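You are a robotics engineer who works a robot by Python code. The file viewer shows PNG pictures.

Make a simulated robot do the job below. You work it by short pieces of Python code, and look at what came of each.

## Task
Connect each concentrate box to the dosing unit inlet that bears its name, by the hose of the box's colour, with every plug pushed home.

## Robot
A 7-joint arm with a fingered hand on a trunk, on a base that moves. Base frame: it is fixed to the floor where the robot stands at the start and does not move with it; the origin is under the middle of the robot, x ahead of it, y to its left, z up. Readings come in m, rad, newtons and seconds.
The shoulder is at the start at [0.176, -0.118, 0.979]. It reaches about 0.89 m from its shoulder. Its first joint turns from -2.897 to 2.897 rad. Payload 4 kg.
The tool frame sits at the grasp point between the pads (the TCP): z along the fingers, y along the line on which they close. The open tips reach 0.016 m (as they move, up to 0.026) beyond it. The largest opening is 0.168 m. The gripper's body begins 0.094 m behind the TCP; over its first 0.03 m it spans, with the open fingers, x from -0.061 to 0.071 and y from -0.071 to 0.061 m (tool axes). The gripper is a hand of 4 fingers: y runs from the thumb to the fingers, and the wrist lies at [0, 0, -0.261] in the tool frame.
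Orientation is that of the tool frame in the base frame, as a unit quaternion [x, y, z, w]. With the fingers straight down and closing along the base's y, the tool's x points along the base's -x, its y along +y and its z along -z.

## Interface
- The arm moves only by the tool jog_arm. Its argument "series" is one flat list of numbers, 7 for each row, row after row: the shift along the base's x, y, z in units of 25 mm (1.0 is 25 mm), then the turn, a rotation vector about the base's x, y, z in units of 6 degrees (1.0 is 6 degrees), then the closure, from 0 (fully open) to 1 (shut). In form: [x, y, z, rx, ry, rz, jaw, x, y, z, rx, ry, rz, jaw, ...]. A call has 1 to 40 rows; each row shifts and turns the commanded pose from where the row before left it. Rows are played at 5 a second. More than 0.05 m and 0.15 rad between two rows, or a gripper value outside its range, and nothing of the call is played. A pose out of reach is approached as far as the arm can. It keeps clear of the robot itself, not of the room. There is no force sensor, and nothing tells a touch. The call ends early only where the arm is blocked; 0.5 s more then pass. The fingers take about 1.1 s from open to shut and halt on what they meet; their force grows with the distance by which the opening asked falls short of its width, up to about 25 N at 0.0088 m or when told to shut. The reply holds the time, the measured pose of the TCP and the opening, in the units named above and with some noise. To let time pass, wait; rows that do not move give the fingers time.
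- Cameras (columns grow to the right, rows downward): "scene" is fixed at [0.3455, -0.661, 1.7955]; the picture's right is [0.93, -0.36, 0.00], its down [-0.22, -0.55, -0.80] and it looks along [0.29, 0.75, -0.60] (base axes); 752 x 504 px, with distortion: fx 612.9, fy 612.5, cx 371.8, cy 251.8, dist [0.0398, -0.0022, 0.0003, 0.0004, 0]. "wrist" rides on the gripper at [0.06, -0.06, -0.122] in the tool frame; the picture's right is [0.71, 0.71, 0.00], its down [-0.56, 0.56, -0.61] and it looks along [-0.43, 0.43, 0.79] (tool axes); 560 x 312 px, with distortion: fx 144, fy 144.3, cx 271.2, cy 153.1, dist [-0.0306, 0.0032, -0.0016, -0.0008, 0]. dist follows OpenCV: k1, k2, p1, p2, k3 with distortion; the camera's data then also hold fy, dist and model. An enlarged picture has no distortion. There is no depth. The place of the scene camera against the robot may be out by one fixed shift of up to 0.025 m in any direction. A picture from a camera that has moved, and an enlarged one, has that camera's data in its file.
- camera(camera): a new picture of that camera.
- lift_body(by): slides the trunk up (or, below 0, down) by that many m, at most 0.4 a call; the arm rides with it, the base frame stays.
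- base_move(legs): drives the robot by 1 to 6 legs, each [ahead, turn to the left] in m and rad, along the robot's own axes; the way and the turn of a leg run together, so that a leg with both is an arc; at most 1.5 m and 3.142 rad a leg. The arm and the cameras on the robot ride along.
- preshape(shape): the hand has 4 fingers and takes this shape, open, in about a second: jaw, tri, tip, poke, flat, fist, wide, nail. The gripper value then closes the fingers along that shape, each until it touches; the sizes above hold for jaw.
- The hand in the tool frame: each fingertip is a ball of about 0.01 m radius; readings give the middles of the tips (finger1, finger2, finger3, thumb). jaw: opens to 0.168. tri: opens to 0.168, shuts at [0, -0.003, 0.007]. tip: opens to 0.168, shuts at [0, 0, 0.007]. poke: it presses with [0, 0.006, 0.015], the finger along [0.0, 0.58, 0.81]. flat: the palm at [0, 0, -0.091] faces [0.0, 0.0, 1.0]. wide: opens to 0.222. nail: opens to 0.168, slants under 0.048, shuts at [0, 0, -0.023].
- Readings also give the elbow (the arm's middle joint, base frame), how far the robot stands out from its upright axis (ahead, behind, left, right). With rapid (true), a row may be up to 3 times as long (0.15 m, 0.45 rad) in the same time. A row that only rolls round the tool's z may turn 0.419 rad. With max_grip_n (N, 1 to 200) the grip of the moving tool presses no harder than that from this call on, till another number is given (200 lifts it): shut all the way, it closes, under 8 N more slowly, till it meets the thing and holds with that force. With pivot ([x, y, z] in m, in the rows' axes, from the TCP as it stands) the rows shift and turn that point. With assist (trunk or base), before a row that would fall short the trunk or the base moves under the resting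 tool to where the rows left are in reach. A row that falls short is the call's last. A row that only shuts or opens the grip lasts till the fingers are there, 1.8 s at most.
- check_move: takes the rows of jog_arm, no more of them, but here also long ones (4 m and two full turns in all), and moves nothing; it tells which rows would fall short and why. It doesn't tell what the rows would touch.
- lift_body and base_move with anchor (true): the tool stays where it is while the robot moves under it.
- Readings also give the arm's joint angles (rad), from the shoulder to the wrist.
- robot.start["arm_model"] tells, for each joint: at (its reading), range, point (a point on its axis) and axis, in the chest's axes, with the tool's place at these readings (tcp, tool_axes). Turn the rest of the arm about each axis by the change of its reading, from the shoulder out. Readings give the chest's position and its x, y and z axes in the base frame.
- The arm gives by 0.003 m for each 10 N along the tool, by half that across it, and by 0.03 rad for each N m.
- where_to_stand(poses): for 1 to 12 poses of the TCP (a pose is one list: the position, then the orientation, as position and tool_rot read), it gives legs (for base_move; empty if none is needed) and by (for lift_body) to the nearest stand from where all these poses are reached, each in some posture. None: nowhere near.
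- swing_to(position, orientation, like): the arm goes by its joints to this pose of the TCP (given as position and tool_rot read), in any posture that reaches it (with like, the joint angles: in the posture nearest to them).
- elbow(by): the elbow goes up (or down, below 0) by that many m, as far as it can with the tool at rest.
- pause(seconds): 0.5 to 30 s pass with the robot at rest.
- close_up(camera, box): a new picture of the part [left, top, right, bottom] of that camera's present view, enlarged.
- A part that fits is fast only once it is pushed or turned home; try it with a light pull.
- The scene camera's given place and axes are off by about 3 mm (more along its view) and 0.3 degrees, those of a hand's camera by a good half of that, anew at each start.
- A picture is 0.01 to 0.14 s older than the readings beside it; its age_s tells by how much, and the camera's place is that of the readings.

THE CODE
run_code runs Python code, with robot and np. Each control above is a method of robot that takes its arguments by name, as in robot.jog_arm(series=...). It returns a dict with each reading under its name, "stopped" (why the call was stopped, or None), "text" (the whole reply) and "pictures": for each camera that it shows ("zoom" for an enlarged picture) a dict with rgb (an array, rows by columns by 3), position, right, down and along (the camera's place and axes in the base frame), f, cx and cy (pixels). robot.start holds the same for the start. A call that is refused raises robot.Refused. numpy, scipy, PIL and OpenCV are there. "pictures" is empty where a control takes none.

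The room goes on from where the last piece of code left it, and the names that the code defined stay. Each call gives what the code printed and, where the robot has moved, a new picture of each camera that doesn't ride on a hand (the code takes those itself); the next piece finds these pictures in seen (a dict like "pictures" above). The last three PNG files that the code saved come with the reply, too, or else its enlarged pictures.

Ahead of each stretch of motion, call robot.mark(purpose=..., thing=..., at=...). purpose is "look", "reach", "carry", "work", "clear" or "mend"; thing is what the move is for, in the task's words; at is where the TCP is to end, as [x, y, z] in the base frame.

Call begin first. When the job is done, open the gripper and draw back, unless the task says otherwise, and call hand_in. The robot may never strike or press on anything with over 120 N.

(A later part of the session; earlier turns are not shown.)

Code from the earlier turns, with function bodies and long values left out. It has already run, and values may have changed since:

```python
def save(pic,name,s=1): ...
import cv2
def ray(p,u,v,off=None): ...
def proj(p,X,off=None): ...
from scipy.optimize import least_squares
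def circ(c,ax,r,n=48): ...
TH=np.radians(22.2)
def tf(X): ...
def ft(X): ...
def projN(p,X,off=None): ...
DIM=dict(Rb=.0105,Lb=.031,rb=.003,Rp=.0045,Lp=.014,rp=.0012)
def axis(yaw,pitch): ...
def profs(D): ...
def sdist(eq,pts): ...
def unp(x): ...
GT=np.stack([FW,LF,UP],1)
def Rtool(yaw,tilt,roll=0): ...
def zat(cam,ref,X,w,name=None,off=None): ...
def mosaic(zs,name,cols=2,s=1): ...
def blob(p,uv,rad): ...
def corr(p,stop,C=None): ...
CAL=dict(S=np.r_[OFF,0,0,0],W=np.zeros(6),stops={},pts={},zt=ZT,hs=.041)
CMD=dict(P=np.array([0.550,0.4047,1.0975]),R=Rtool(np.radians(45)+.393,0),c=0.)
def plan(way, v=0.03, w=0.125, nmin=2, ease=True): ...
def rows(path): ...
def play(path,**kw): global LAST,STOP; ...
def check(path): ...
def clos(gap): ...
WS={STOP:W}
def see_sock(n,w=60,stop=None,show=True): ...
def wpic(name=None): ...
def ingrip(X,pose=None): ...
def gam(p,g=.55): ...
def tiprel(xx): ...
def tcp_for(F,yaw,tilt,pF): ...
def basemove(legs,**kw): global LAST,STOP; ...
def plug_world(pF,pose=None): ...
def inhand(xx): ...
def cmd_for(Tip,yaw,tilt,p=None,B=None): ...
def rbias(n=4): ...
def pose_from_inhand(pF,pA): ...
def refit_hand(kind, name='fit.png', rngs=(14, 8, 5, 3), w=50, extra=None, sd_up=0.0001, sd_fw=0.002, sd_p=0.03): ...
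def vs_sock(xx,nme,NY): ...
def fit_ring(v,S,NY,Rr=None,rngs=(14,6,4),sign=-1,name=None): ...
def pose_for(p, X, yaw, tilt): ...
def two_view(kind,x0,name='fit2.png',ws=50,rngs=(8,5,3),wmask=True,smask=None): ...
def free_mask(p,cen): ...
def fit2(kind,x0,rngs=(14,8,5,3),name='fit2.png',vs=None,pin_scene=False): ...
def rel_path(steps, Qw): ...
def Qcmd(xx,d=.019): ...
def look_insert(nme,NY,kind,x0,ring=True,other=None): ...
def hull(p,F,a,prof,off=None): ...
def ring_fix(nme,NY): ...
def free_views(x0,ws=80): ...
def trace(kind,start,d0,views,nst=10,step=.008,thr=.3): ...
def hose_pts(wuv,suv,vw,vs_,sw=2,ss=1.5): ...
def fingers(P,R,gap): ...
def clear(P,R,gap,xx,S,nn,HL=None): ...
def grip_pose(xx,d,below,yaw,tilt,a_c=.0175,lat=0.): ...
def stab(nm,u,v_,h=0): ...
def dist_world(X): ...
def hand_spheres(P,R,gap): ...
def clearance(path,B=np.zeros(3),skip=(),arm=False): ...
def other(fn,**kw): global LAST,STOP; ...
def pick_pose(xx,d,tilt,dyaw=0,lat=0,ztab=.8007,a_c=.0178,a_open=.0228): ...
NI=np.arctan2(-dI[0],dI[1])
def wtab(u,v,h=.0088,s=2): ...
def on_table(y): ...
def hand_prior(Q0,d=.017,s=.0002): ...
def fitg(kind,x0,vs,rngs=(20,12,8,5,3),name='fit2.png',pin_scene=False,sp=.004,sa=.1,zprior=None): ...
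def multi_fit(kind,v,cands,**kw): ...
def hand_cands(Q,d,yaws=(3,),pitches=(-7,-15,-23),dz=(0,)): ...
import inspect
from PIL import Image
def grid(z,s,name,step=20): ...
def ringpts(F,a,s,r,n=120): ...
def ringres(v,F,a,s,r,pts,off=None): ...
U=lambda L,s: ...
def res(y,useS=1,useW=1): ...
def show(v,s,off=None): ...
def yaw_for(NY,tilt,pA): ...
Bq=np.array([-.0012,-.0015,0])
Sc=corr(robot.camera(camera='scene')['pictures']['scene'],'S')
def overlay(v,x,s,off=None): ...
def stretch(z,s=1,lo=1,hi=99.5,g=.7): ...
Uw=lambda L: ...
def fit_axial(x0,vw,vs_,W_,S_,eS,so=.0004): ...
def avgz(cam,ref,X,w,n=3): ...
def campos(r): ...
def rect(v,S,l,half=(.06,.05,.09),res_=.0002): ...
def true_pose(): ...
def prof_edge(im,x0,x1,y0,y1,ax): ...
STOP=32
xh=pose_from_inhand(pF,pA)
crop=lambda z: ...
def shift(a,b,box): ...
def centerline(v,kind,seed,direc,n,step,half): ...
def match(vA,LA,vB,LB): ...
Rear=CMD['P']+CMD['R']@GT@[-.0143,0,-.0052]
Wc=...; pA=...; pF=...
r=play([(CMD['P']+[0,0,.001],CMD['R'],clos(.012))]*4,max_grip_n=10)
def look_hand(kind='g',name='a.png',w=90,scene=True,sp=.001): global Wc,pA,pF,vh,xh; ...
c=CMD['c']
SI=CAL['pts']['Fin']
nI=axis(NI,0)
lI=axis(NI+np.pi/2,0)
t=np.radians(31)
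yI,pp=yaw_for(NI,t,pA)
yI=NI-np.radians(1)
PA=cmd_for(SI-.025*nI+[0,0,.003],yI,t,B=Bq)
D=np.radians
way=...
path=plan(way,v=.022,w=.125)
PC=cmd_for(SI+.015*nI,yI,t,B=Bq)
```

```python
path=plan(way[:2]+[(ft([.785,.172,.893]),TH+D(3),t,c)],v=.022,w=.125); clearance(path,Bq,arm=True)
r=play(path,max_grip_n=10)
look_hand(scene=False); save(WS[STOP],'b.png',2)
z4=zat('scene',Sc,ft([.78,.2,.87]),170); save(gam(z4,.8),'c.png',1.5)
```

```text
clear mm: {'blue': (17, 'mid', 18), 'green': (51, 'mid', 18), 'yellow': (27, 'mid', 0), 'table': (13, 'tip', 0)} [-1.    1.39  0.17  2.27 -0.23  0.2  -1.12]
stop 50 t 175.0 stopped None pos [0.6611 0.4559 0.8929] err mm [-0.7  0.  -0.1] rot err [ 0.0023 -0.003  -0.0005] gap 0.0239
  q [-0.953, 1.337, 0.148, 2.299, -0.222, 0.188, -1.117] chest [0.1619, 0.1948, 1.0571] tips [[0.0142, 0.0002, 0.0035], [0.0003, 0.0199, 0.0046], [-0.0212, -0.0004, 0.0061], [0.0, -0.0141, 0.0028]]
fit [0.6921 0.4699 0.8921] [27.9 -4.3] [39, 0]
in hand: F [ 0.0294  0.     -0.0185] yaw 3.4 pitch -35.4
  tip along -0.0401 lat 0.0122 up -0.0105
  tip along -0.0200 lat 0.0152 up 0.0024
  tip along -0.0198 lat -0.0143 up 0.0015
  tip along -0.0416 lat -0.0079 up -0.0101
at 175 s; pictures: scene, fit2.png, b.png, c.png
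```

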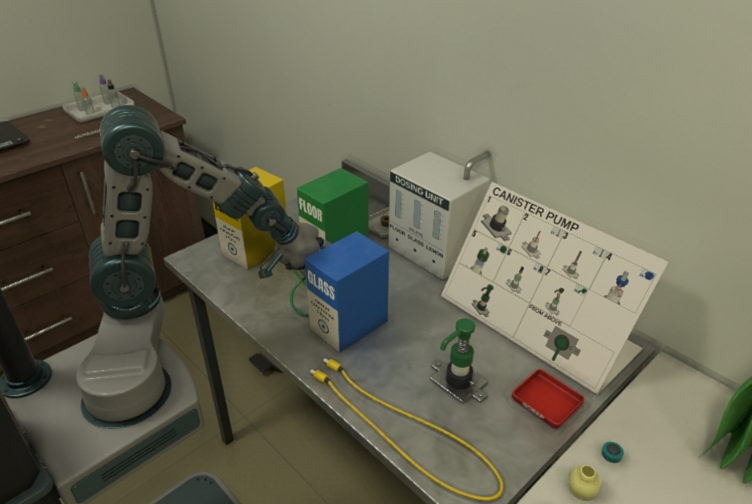

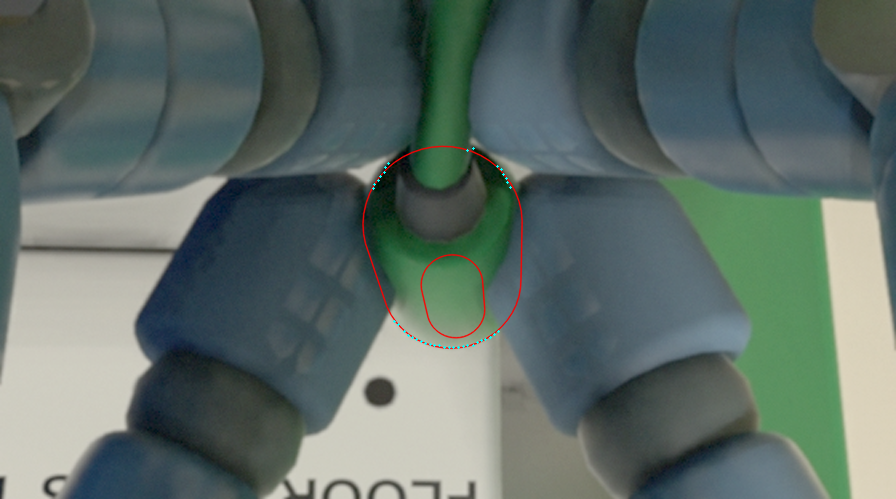

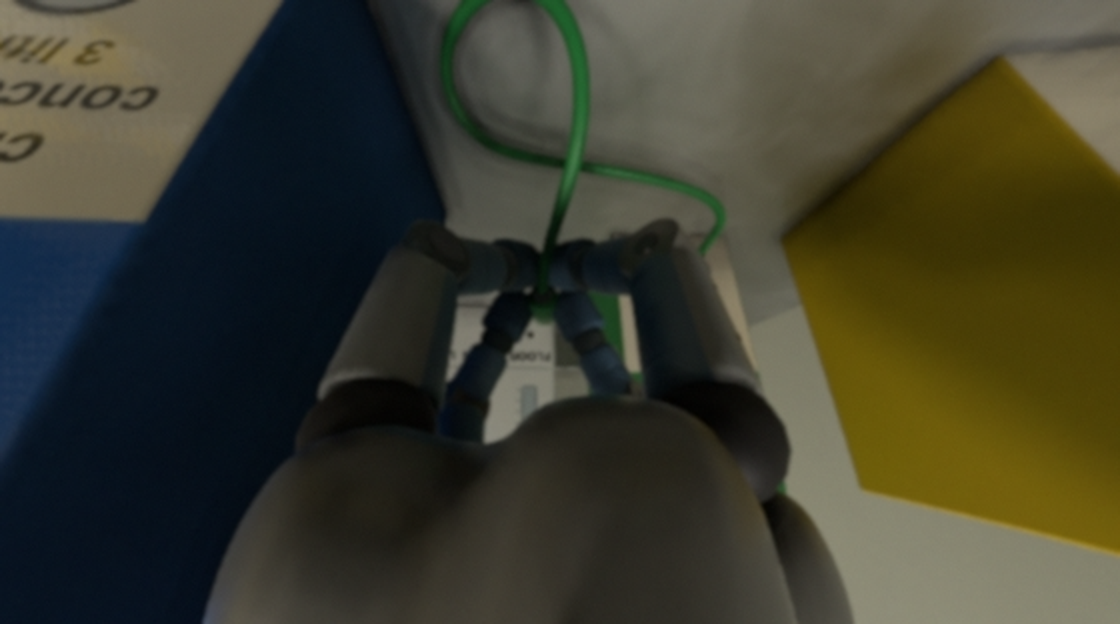

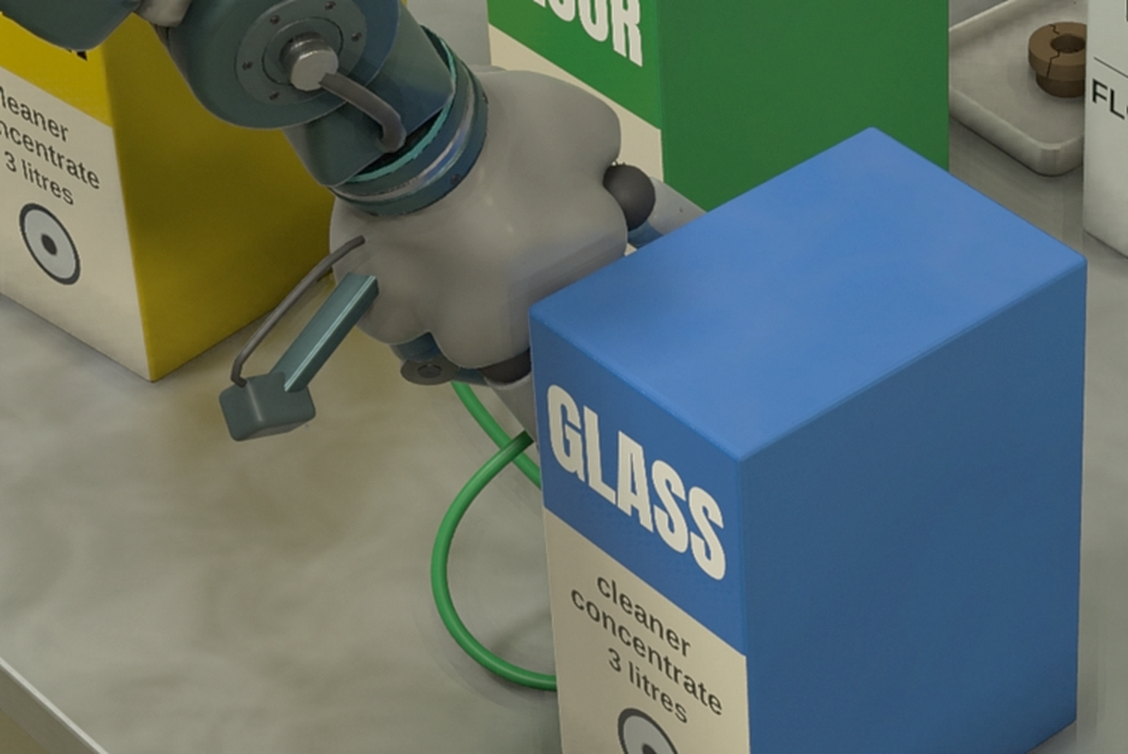

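```python
zI=corr(avgz('wrist',Wc,SI+[0,0,.012],60),STOP)
t=D(35); yI=NI-D(2.3); pT=pF+DIM['Lp']*pA
PA=cmd_for(SI-.024*nI+[0,0,-.005],yI,t,B=Bq); print(tf(PA))
path=plan([(ft([.84,.1665,.885]),NI,D(33),c),(ft([.92,.1665,.862]),NI-D(1),t,c),(PA,yI,t,c)],v=.02,w=.1); clearance(path,Bq,arm=True)
r=play(path,max_grip_n=10)
look_hand(scene=False); save(WS[STOP],'b.png',2)
z4=zat('scene',Sc,ft([1.0,.166,.86]),80); Image.fromarray(overlay(corr(z4,'S'),xh,1.5)).save('c.png'); vs_sock(xh,'Fin',NI)
```

```text
[0.9733 0.1682 0.8384]
clear mm: {'blue': (14, 'mid', 4), 'green': (13, 'mid', 11), 'du': (46, 'mid', 11), 'table': (14, 'tip', 11)} [-0.78  0.94  0.72  1.65 -0.07  0.17 -0.87]
stop 51 t 178.0 stopped None pos [0.8368 0.5216 0.8401] err mm [-0.8 -1.8  1.7] rot err [ 0.0005 -0.0011  0.0051] gap 0.0239
  q [-0.771, 0.934, 0.709, 1.655, -0.07, 0.169, -0.873] chest [0.1612, 0.1938, 1.056] tips [[0.0142, 0.0002, 0.0035], [0.0003, 0.0199, 0.0046], [-0.0212, -0.0004, 0.0061], [-0.0002, -0.0126, 0.0031]]
fit [0.8697 0.5327 0.836 ] [ 21.1 -11.6] [31, 0]
in hand: F [ 0.0263 -0.0007 -0.0223] yaw 1.7 pitch -46.7
  tip along -0.0383 lat 0.0117 up -0.0135
  tip along -0.0211 lat 0.0154 up 0.0031
  tip along -0.0200 lat -0.0142 up 0.0026
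  tip along -0.0382 lat -0.0075 up -0.0124
tip vs socket mm: along -24.1 left -1.5 up -11.9 | yaw -1.0 pitch -11.6
at 178 s; pictures: scene, fit2.png, b.png, c.png
```

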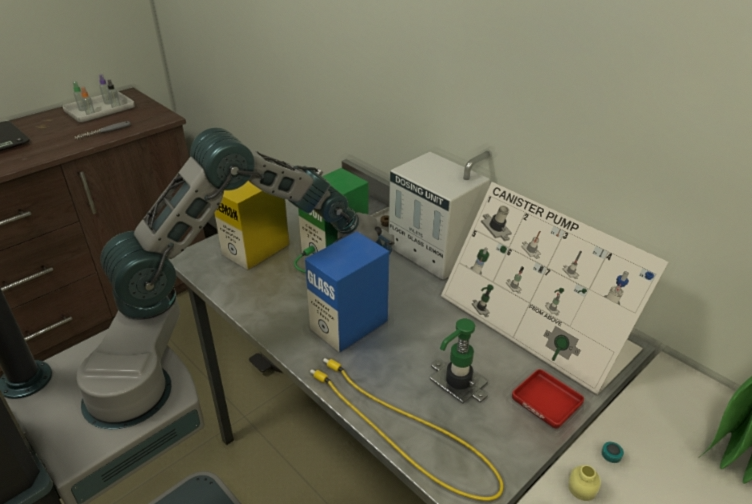

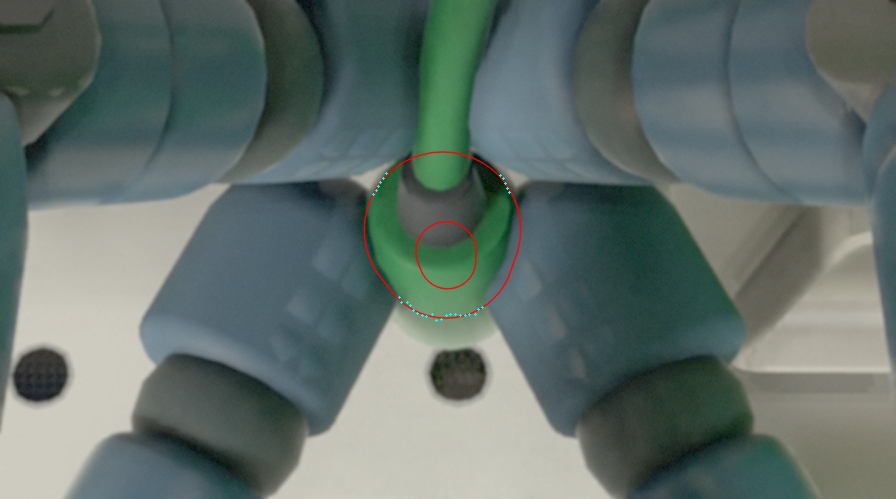

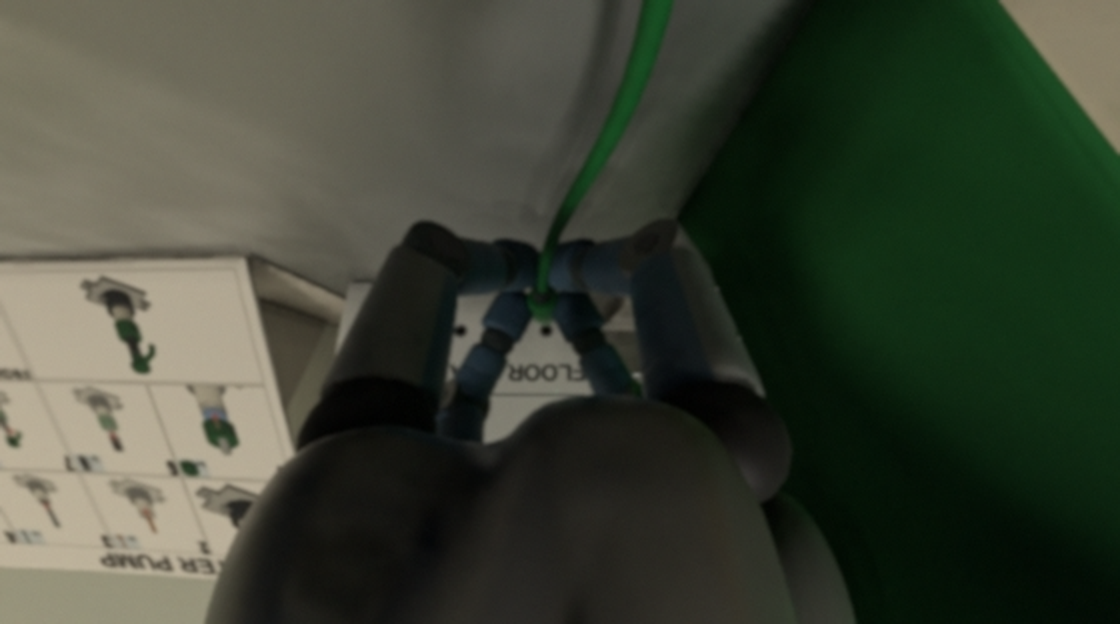

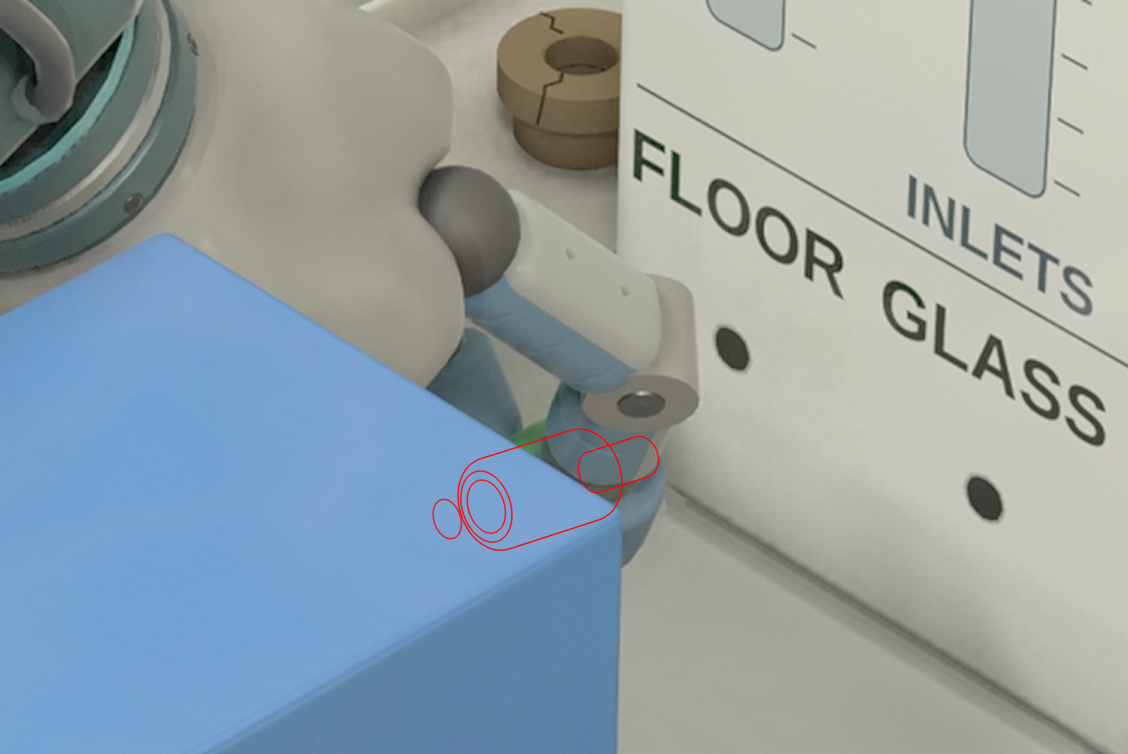

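```python
pF,pA=np.array([.0294,0,-.0185]),axis(D(3.4),D(-35.4)); xh=pose_from_inhand(pF,pA)
z3=avgz('wrist',Wc,xh[:3]+[0,0,.001]-.004*nI,60,4); vw=corr(z3,STOP)
Image.fromarray(stretch(z3,3,.5,99.5,.6)[:, 420:1260]).save('a.png'); Image.fromarray(overlay(vw,xh,2)).save('b.png'); print(vw['f'])
```

```text
1340.9
at 178 s; pictures: a.png, b.png
```

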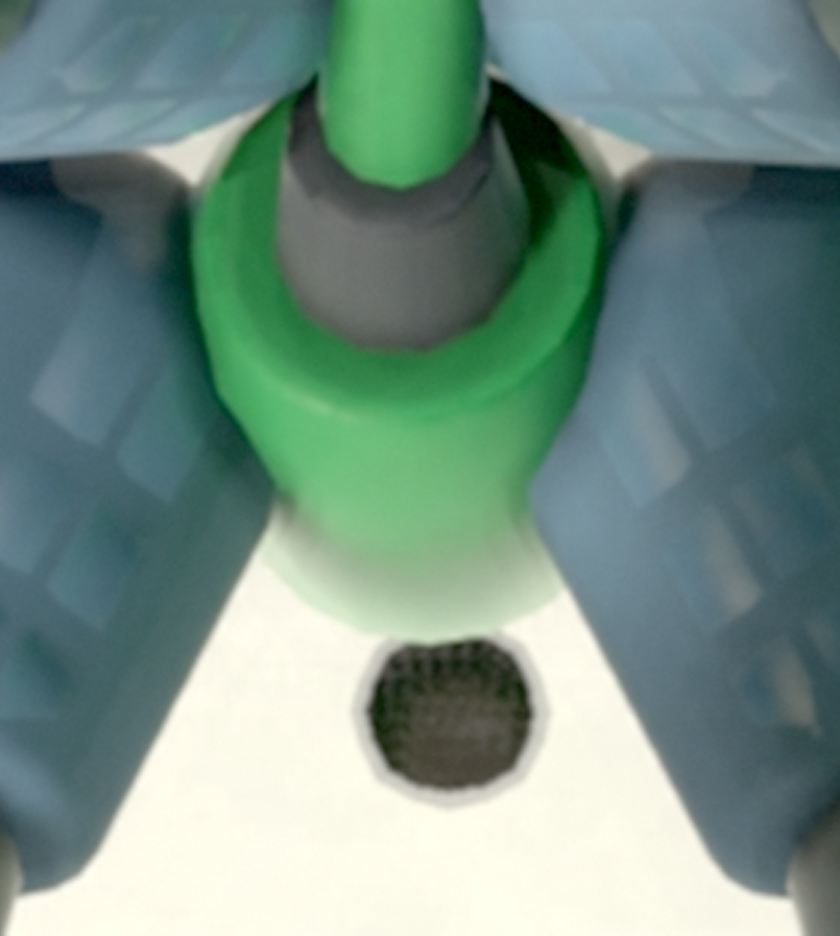

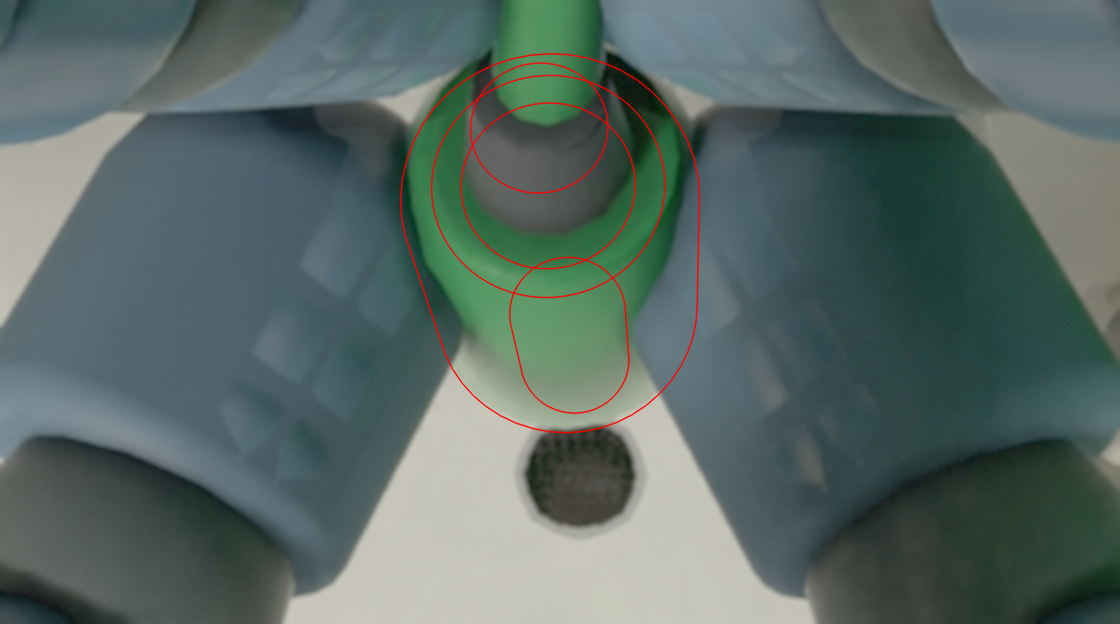

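```python
U3=lambda L:U(np.array(L,float)+[420,0],3)
def hole_fix(v0,uv,S):
    # shift the hand's pose so that the seen hole lies on S
    CAL['stops'].pop(STOP,None); v=corr(v0,STOP); o,d=ray(v,*uv); e=np.zeros(6); e[:3]=(S-o)-d*((S-o)@d); CAL['stops'][STOP]=e; print('hole fix mm',(e[:3]*1000).round(1)); return corr(v0,STOP)
vw=hole_fix(z3,U3([(451,711)])[0],SI)
W_=dict(rel=U3([(292,120),(288,160),(310,195),(345,215),(390,223),(440,212),(475,185),(492,150)]),base=U3([(278,250),(290,295),(315,325),(365,349),(425,350),(480,325),(515,280),(528,230)]),
 sil=U3([(266,560),(300,598),(340,622),(385,637),(430,641),(480,635),(520,620),(558,596),(220,150),(200,185),(595,140),(612,175)]))
def fit_w(x0,vw,W_,q0,sq=.001,d=.0174):
    pr=profs(DIM); Lb=DIM['Lb']; P,R=true_pose()
    def res(y):
        F=y[:3]; a=axis(y[3],y[4]); r=[(GT.T@R.T@(F-d*a-P)-q0)/sq,(y[3:5]-x0[3:5])/.2]
        if 'rel' in W_: r.append(ringres(vw,F,a,-Lb-.010,.0038,W_['rel'])/1.2)
        if 'base' in W_: r.append(ringres(vw,F,a,-Lb,.005,W_['base'])/1.2)
        if 'sil' in W_: r.append(sdist(hull(vw,F,a,pr[0])[1],W_['sil'])/1.)
        if 'pin' in W_: r.append(sdist(hull(vw,F,a,pr[1])[1],W_['pin'])/1.)
        return np.concatenate(r)
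    y=least_squares(res,x0,x_scale=[.001]*3+[.05]*2); print(y.fun.round(1)); return y.x
Q0=np.array([.0165,-.0011,-.0075])
xh=fit_w(pose_from_inhand(pF,pA),vw,W_,Q0); pF,pA=inhand(xh); tiprel(xh); vs_sock(xh,'Fin',NI)
Image.fromarray(overlay(vw,xh,2)).save('b.png')
z4=avgz('scene',Sc,ft([1.02,.166,.845]),50,2); vS=corr(z4,'S'); cS,m=blob(vS,proj(vS,SI),.005*vS['f']/1.6); o,d=ray(vS,*cS); eI=(SI-o)-d*((SI-o)@d); print(eI*1000)
Image.fromarray(overlay(vS,xh,1.5,eI)).save('c.png')
```

```text
hole fix mm [0.1 0.6 1.2]
[-1.4  0.3 -2.5 -0.   0.3 -1.5  0.9  0.8 -0.1 -0.3  0.1  0.3  0.  -0.9
  0.1  0.4 -0.  -0.5 -0.9 -1.7 -1.2  0.3  0.6  0.  -0.3 -0.5 -0.2  0.
  0.5 -1.2 -0.4  0.9  0.3]
in hand: F [ 0.0299  0.     -0.0191] yaw 3.1 pitch -31.6
  tip along -0.0415 lat 0.0121 up -0.0076
  tip along -0.0206 lat 0.0153 up 0.0039
  tip along -0.0204 lat -0.0143 up 0.0032
  tip along -0.0417 lat -0.0072 up -0.0066
tip vs socket mm: along -22.4 left 0.1 up -2.4 | yaw 0.6 pitch 3.5
[0.1245 0.0018 0.0747]
at 178 s; pictures: b.png, c.png
```

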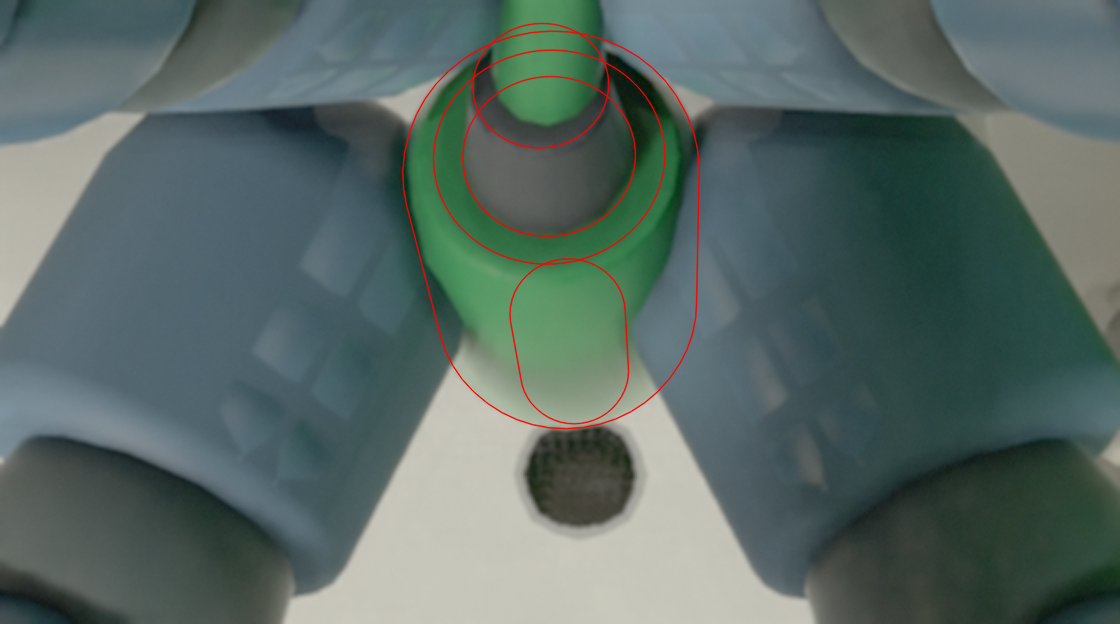

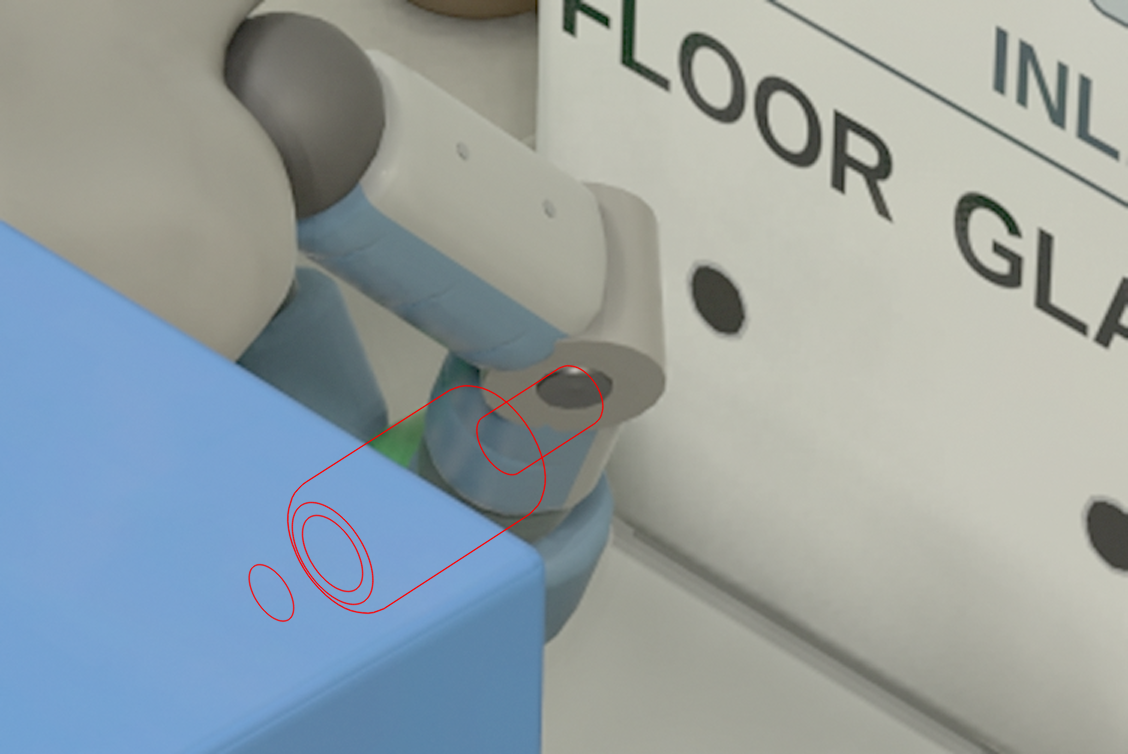

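```python
zref=corr(avgz('wrist',Wc,SI+[0,0,.008],150,3),STOP)
pT=pF+DIM['Lp']*pA; t=D(32); yI=yI-D(.4)
PB=pose_for(pT,SI-.004*nI,yI,t); print(tf(PB))
path=plan([(PB,yI,t,c)],v=.008,w=.04); print(len(path)); r=play(path,max_grip_n=10)
W=wpic(); Wc=corr(W,STOP); xh=pose_from_inhand(pF,pA)
z5=avgz('wrist',Wc,SI+[0,0,.008],150,3); z3=avgz('wrist',Wc,xh[:3]+[0,0,.001]-.004*nI,60,3)
A=rect(zref,SI,lI,half=(.09,.03,.06)); B=rect(corr(z5,STOP),SI,lI,half=(.09,.03,.06))
mosaic([gam({'rgb':A}),gam({'rgb':B})],'a.png',1); Image.fromarray(overlay(corr(z3,STOP),xh,2)).save('b.png'); vs_sock(xh,'Fin',NI)
```

```text
[0.9917 0.1684 0.8434]
4
stop 52 t 179.3 stopped None pos [0.8539 0.5281 0.8452] err mm [-0.6 -2.5  1.8] rot err [ 0.0028 -0.0086 -0.    ] gap 0.0239
  q [-0.719, 0.852, 0.749, 1.531, -0.044, 0.298, -0.84] chest [0.1612, 0.1937, 1.056] tips [[0.0142, 0.0002, 0.0035], [0.0003, 0.0199, 0.0046], [-0.0212, -0.0004, 0.0061], [-0.0006, -0.0145, 0.003]]
tip vs socket mm: along -4.1 left -0.8 up -1.4 | yaw -0.1 pitch 0.7
at 179 s; pictures: scene, a.png, b.png
```

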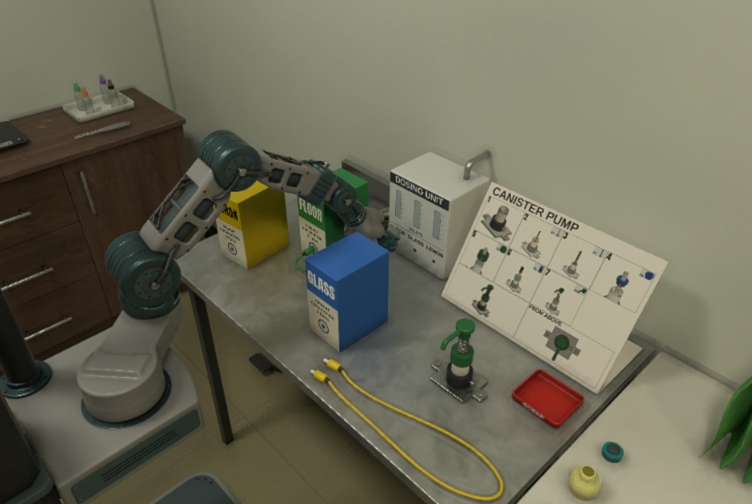

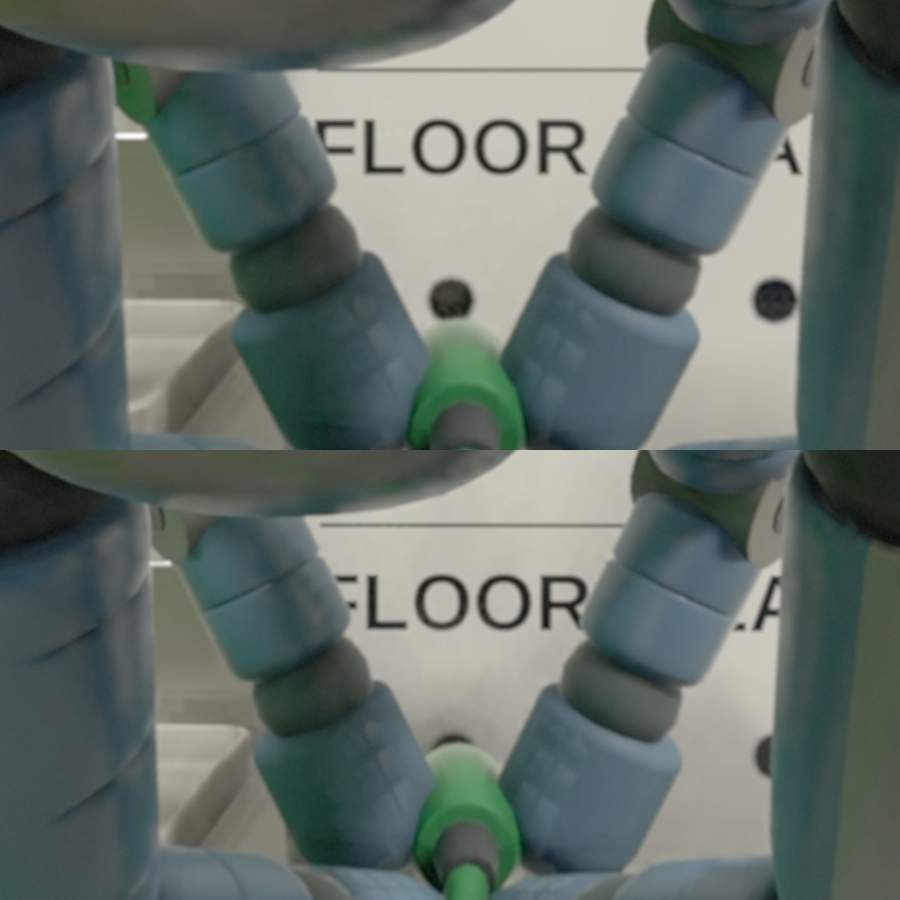

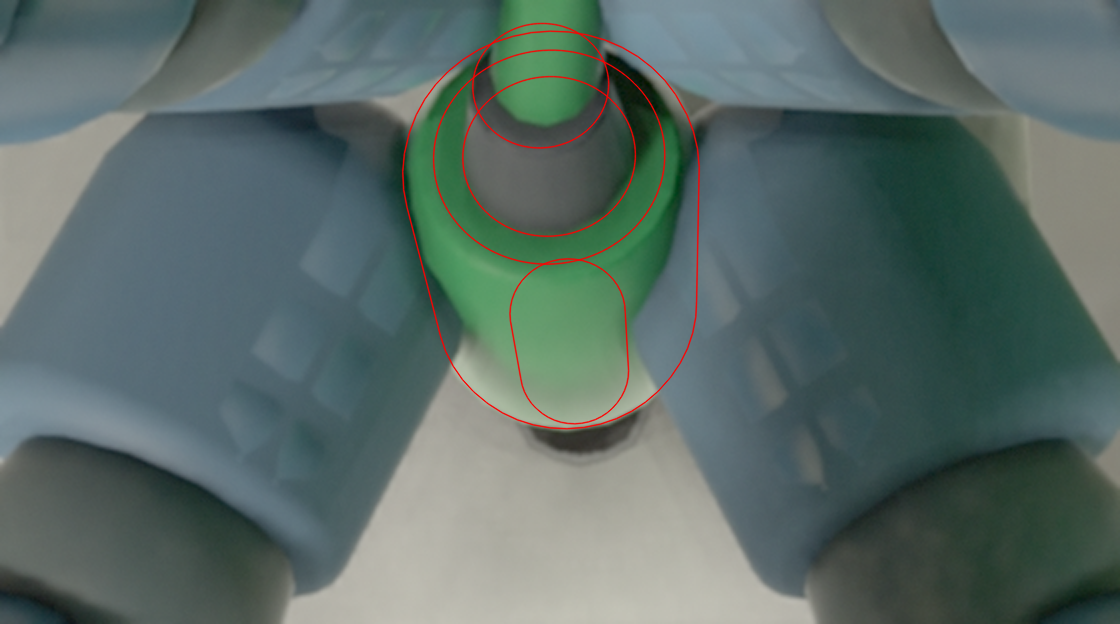

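```python
def reg_fix(A,B,box,l,res_=.0002):
    x0,y0,x1,y1=box; a=A[y0:y1,x0:x1].mean(2).astype(np.float32); b=B[y0-20:y1+20,x0-20:x1+20].mean(2).astype(np.float32)
    a=cv2.resize(a,None,fx=4,fy=4,interpolation=cv2.INTER_CUBIC); b=cv2.resize(b,None,fx=4,fy=4,interpolation=cv2.INTER_CUBIC)
    m=cv2.matchTemplate(b,a,cv2.TM_CCOEFF_NORMED); j=np.unravel_index(m.argmax(),m.shape); dx,dy=np.array(j[::-1])/4-20
    e=np.zeros(6); e[:3]=dx*res_*l+[0,0,dy*res_]; CAL['stops'][STOP]=CAL['stops'].get(STOP,np.zeros(6))+e; print('shift px',dx,dy,'score',m.max().round(3))
reg_fix(A,B,(375,105,550,185),lI)
xh=pose_from_inhand(pF,pA); T=vs_sock(xh,'Fin',NI)
z4=avgz('scene',Sc,ft([1.02,.166,.845]),50,2); Image.fromarray(overlay(corr(z4,'S'),xh,1.5,eI)).save('c.png')
vw=corr(z3,STOP); im=overlay(vw,xh,2); cv2.polylines(im,[np.round(((projN(vw,np.array(circ(SI,nI,.005)))+.5)*2-.5)*16).astype(np.int32)],True,(0,0,255),1,cv2.LINE_AA,4); Image.fromarray(im).save('b.png')
```

```text
shift px 2.5 5.25 score 0.997
tip vs socket mm: along -4.1 left -0.3 up -0.3 | yaw -0.1 pitch 0.7
at 179 s; pictures: c.png, b.png
```

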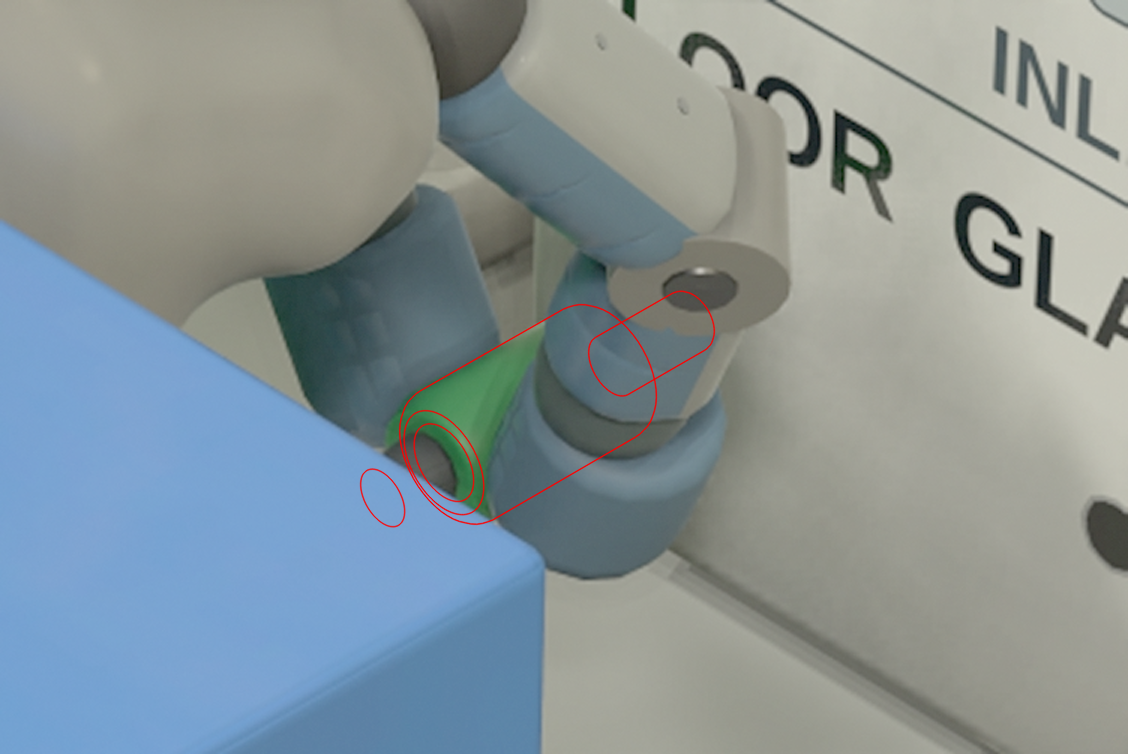

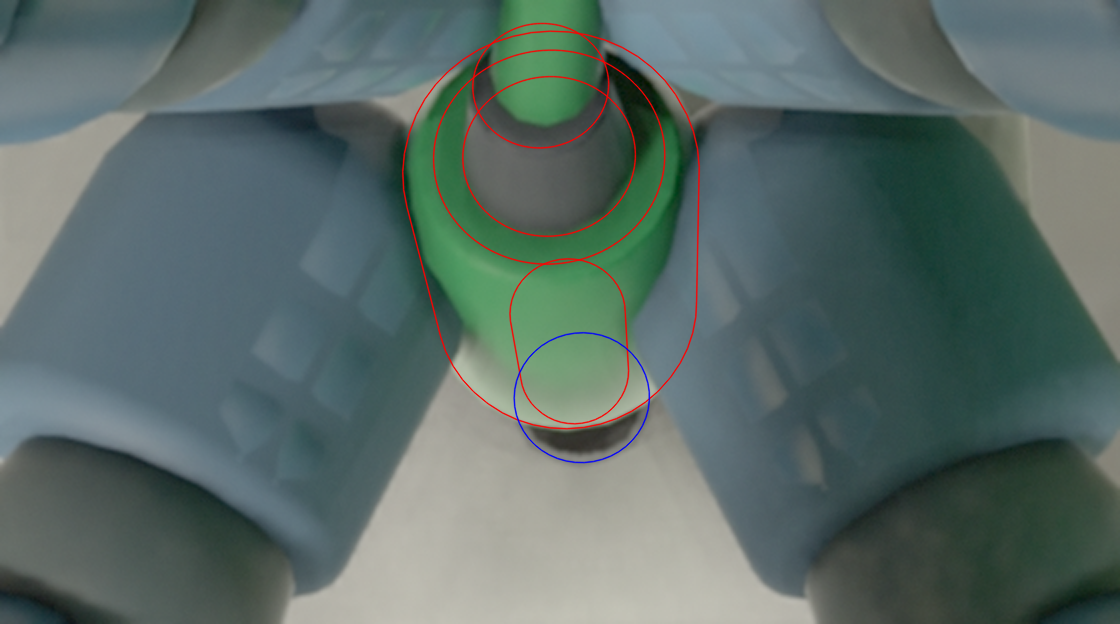

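```python
robot.mark(purpose='work',thing='push the green plug into the FLOOR inlet',at=[float(v) for v in CMD['P']+.021*nI])
P0=CMD['P'].copy(); R0=CMD['R'].copy()
r=play([(P0+a*nI+.0003*lI,R0,c) for a in (.002,.0045,.0065,.0085,.0105,.012)],max_grip_n=10)
def peek(S,NY,eS_,w=50,back=.02,home=False):
    global Wc,xh,z3,z4
    W=wpic(); Wc=corr(W,STOP); xh=pose_from_inhand(pF,pA); n_=axis(NY,0)
    z3=avgz('wrist',Wc,xh[:3]+[0,0,.001]-.004*n_,60,2); z4=avgz('scene',Sc,S-back*n_,w,2)
    T=xh[:3]+DIM['Lp']*axis(*xh[3:]); print('nominal depth %.1f mm, arm gives %.1f mm'%(1000*(T-S)@n_,-1000*(true_pose()[0]-CMD['P']-Bq)@n_))
    Image.fromarray(overlay(corr(z3,STOP),xh,2)).save('a.png'); Image.fromarray(overlay(corr(z4,'S'),np.r_[S+.0005*n_,NY,0],1.5,eS_)).save('b.png')
peek(SI,NI,eI)
```

```text
stop 53 t 180.7 stopped None pos [0.8614 0.5328 0.8446] err mm [-4.1 -2.5  1.2] rot err [ 0.0019 -0.0036 -0.0014] gap 0.0239
  q [-0.698, 0.82, 0.775, 1.482, -0.037, 0.323, -0.831] chest [0.1609, 0.1936, 1.056] tips [[0.0142, 0.0002, 0.0035], [0.0003, 0.0199, 0.0046], [-0.0212, -0.0004, 0.0061], [-0.0006, -0.0145, 0.003]]
nominal depth 5.2 mm, arm gives 1.9 mm
at 181 s; pictures: scene, a.png, b.png
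```

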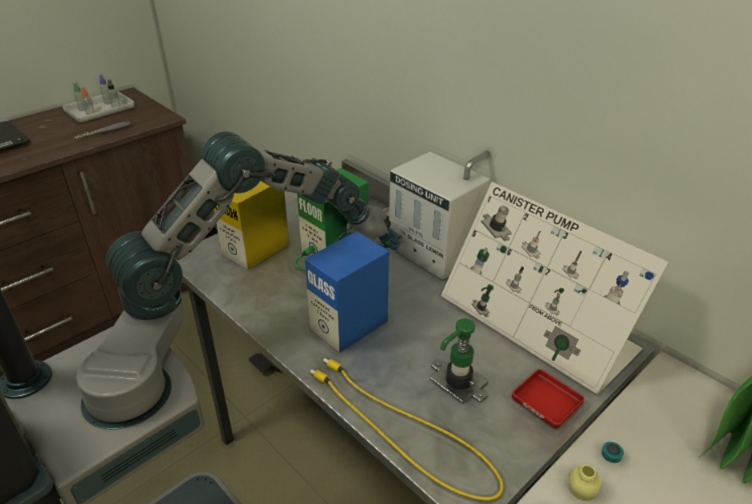

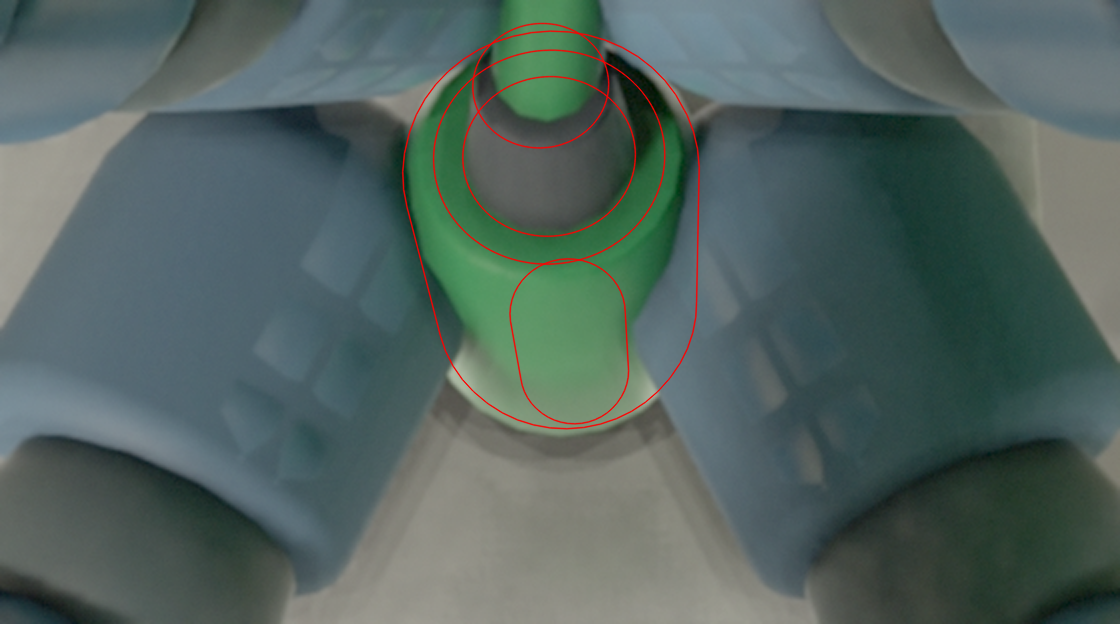

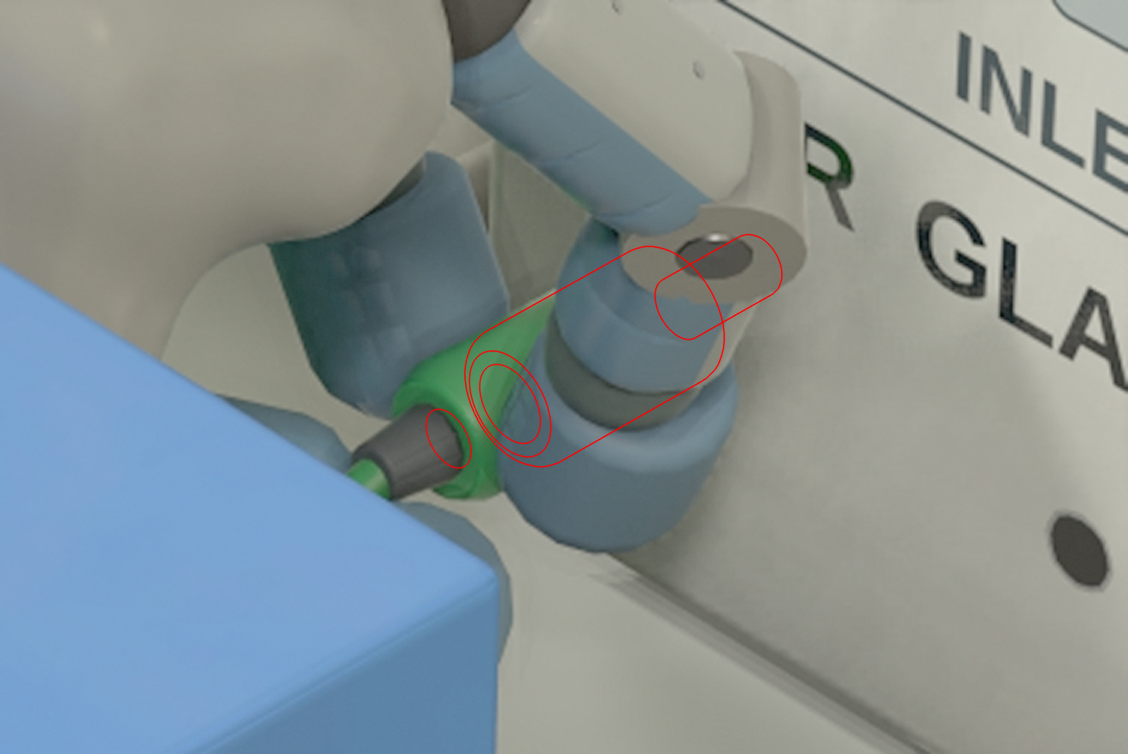

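```python
P1=CMD['P'].copy()
r=play([(P1+a*nI,R0,c) for a in (.002,.004,.006,.008,.010,.0115)],max_grip_n=12)
peek(SI,NI,eI)
```

```text
stop 54 t 182.1 stopped None pos [0.8683 0.5358 0.8445] err mm [-7.9 -3.9  1.1] rot err [-0.0014 -0.0009 -0.002 ] gap 0.0227
  q [-0.677, 0.791, 0.798, 1.438, -0.033, 0.347, -0.824] chest [0.1606, 0.193, 1.0559] tips [[0.0126, 0.0, 0.0023], [0.0002, 0.0199, 0.0056], [-0.0198, 0.0005, 0.0066], [-0.0002, -0.0128, 0.0038]]
nominal depth 11.5 mm, arm gives 7.1 mm
at 182 s; pictures: scene, a.png, b.png
```

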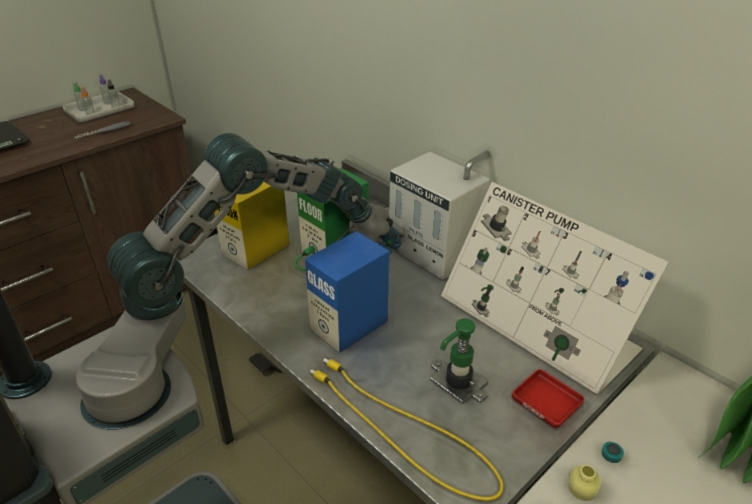

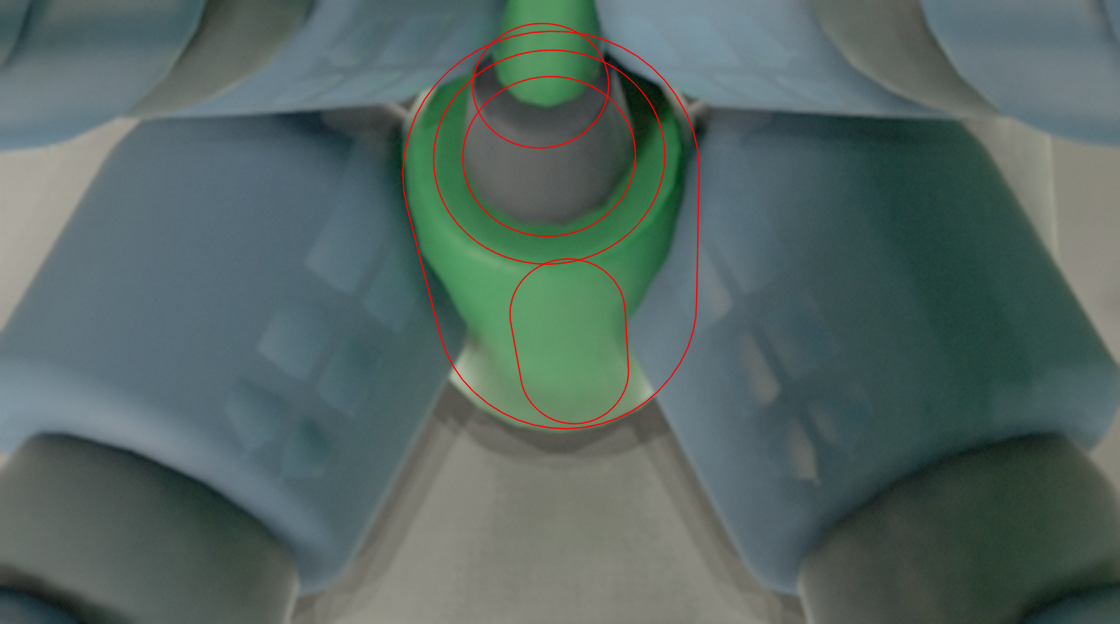

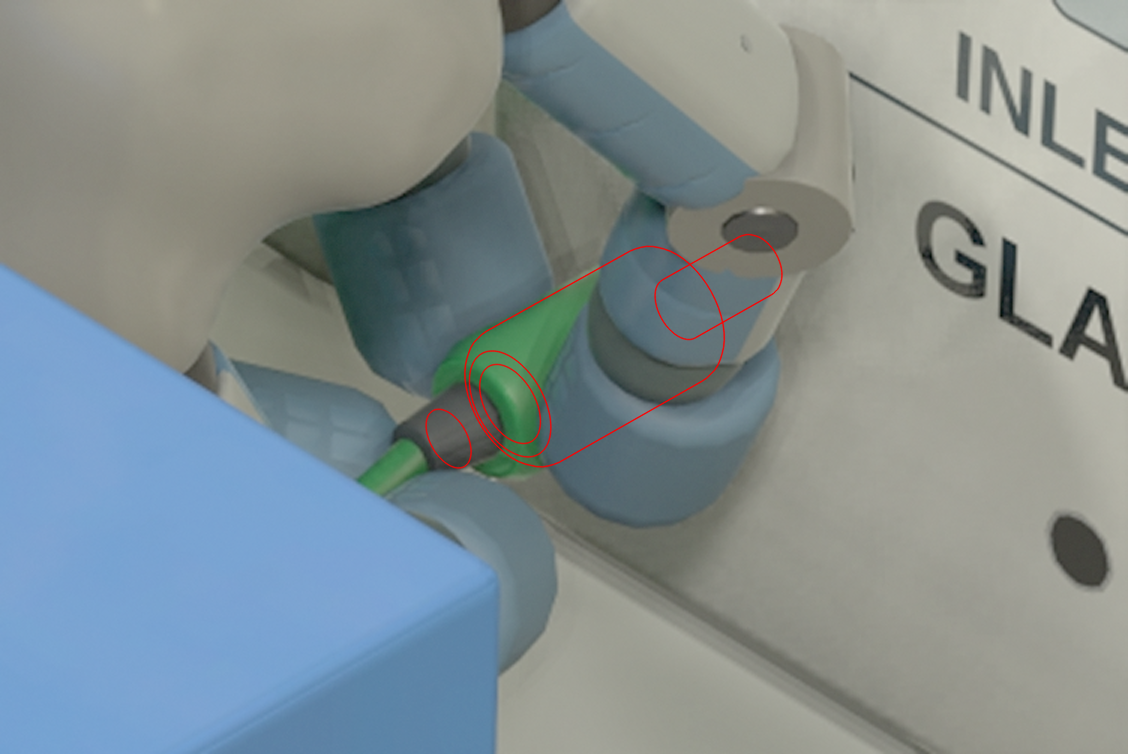

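```python
P2=CMD['P'].copy()
r=play([(P2+a*nI,R0,c) for a in (.002,.004,.006,.0075,.0085)],max_grip_n=13)
peek(SI,NI,eI); zA=z4
```

```text
stop 55 t 183.3 stopped None pos [0.8742 0.5364 0.8441] err mm [-9.9 -6.5  0.7] rot err [-0.0028 -0.0002 -0.0043] gap 0.0226
  q [-0.663, 0.771, 0.815, 1.408, -0.03, 0.363, -0.82] chest [0.1601, 0.1928, 1.055] tips [[0.0126, 0.0, 0.0023], [0.0002, 0.0199, 0.0056], [-0.0198, 0.0005, 0.0066], [-0.0002, -0.0128, 0.0038]]
nominal depth 17.5 mm, arm gives 9.6 mm
at 183 s; pictures: scene, a.png, b.png
```

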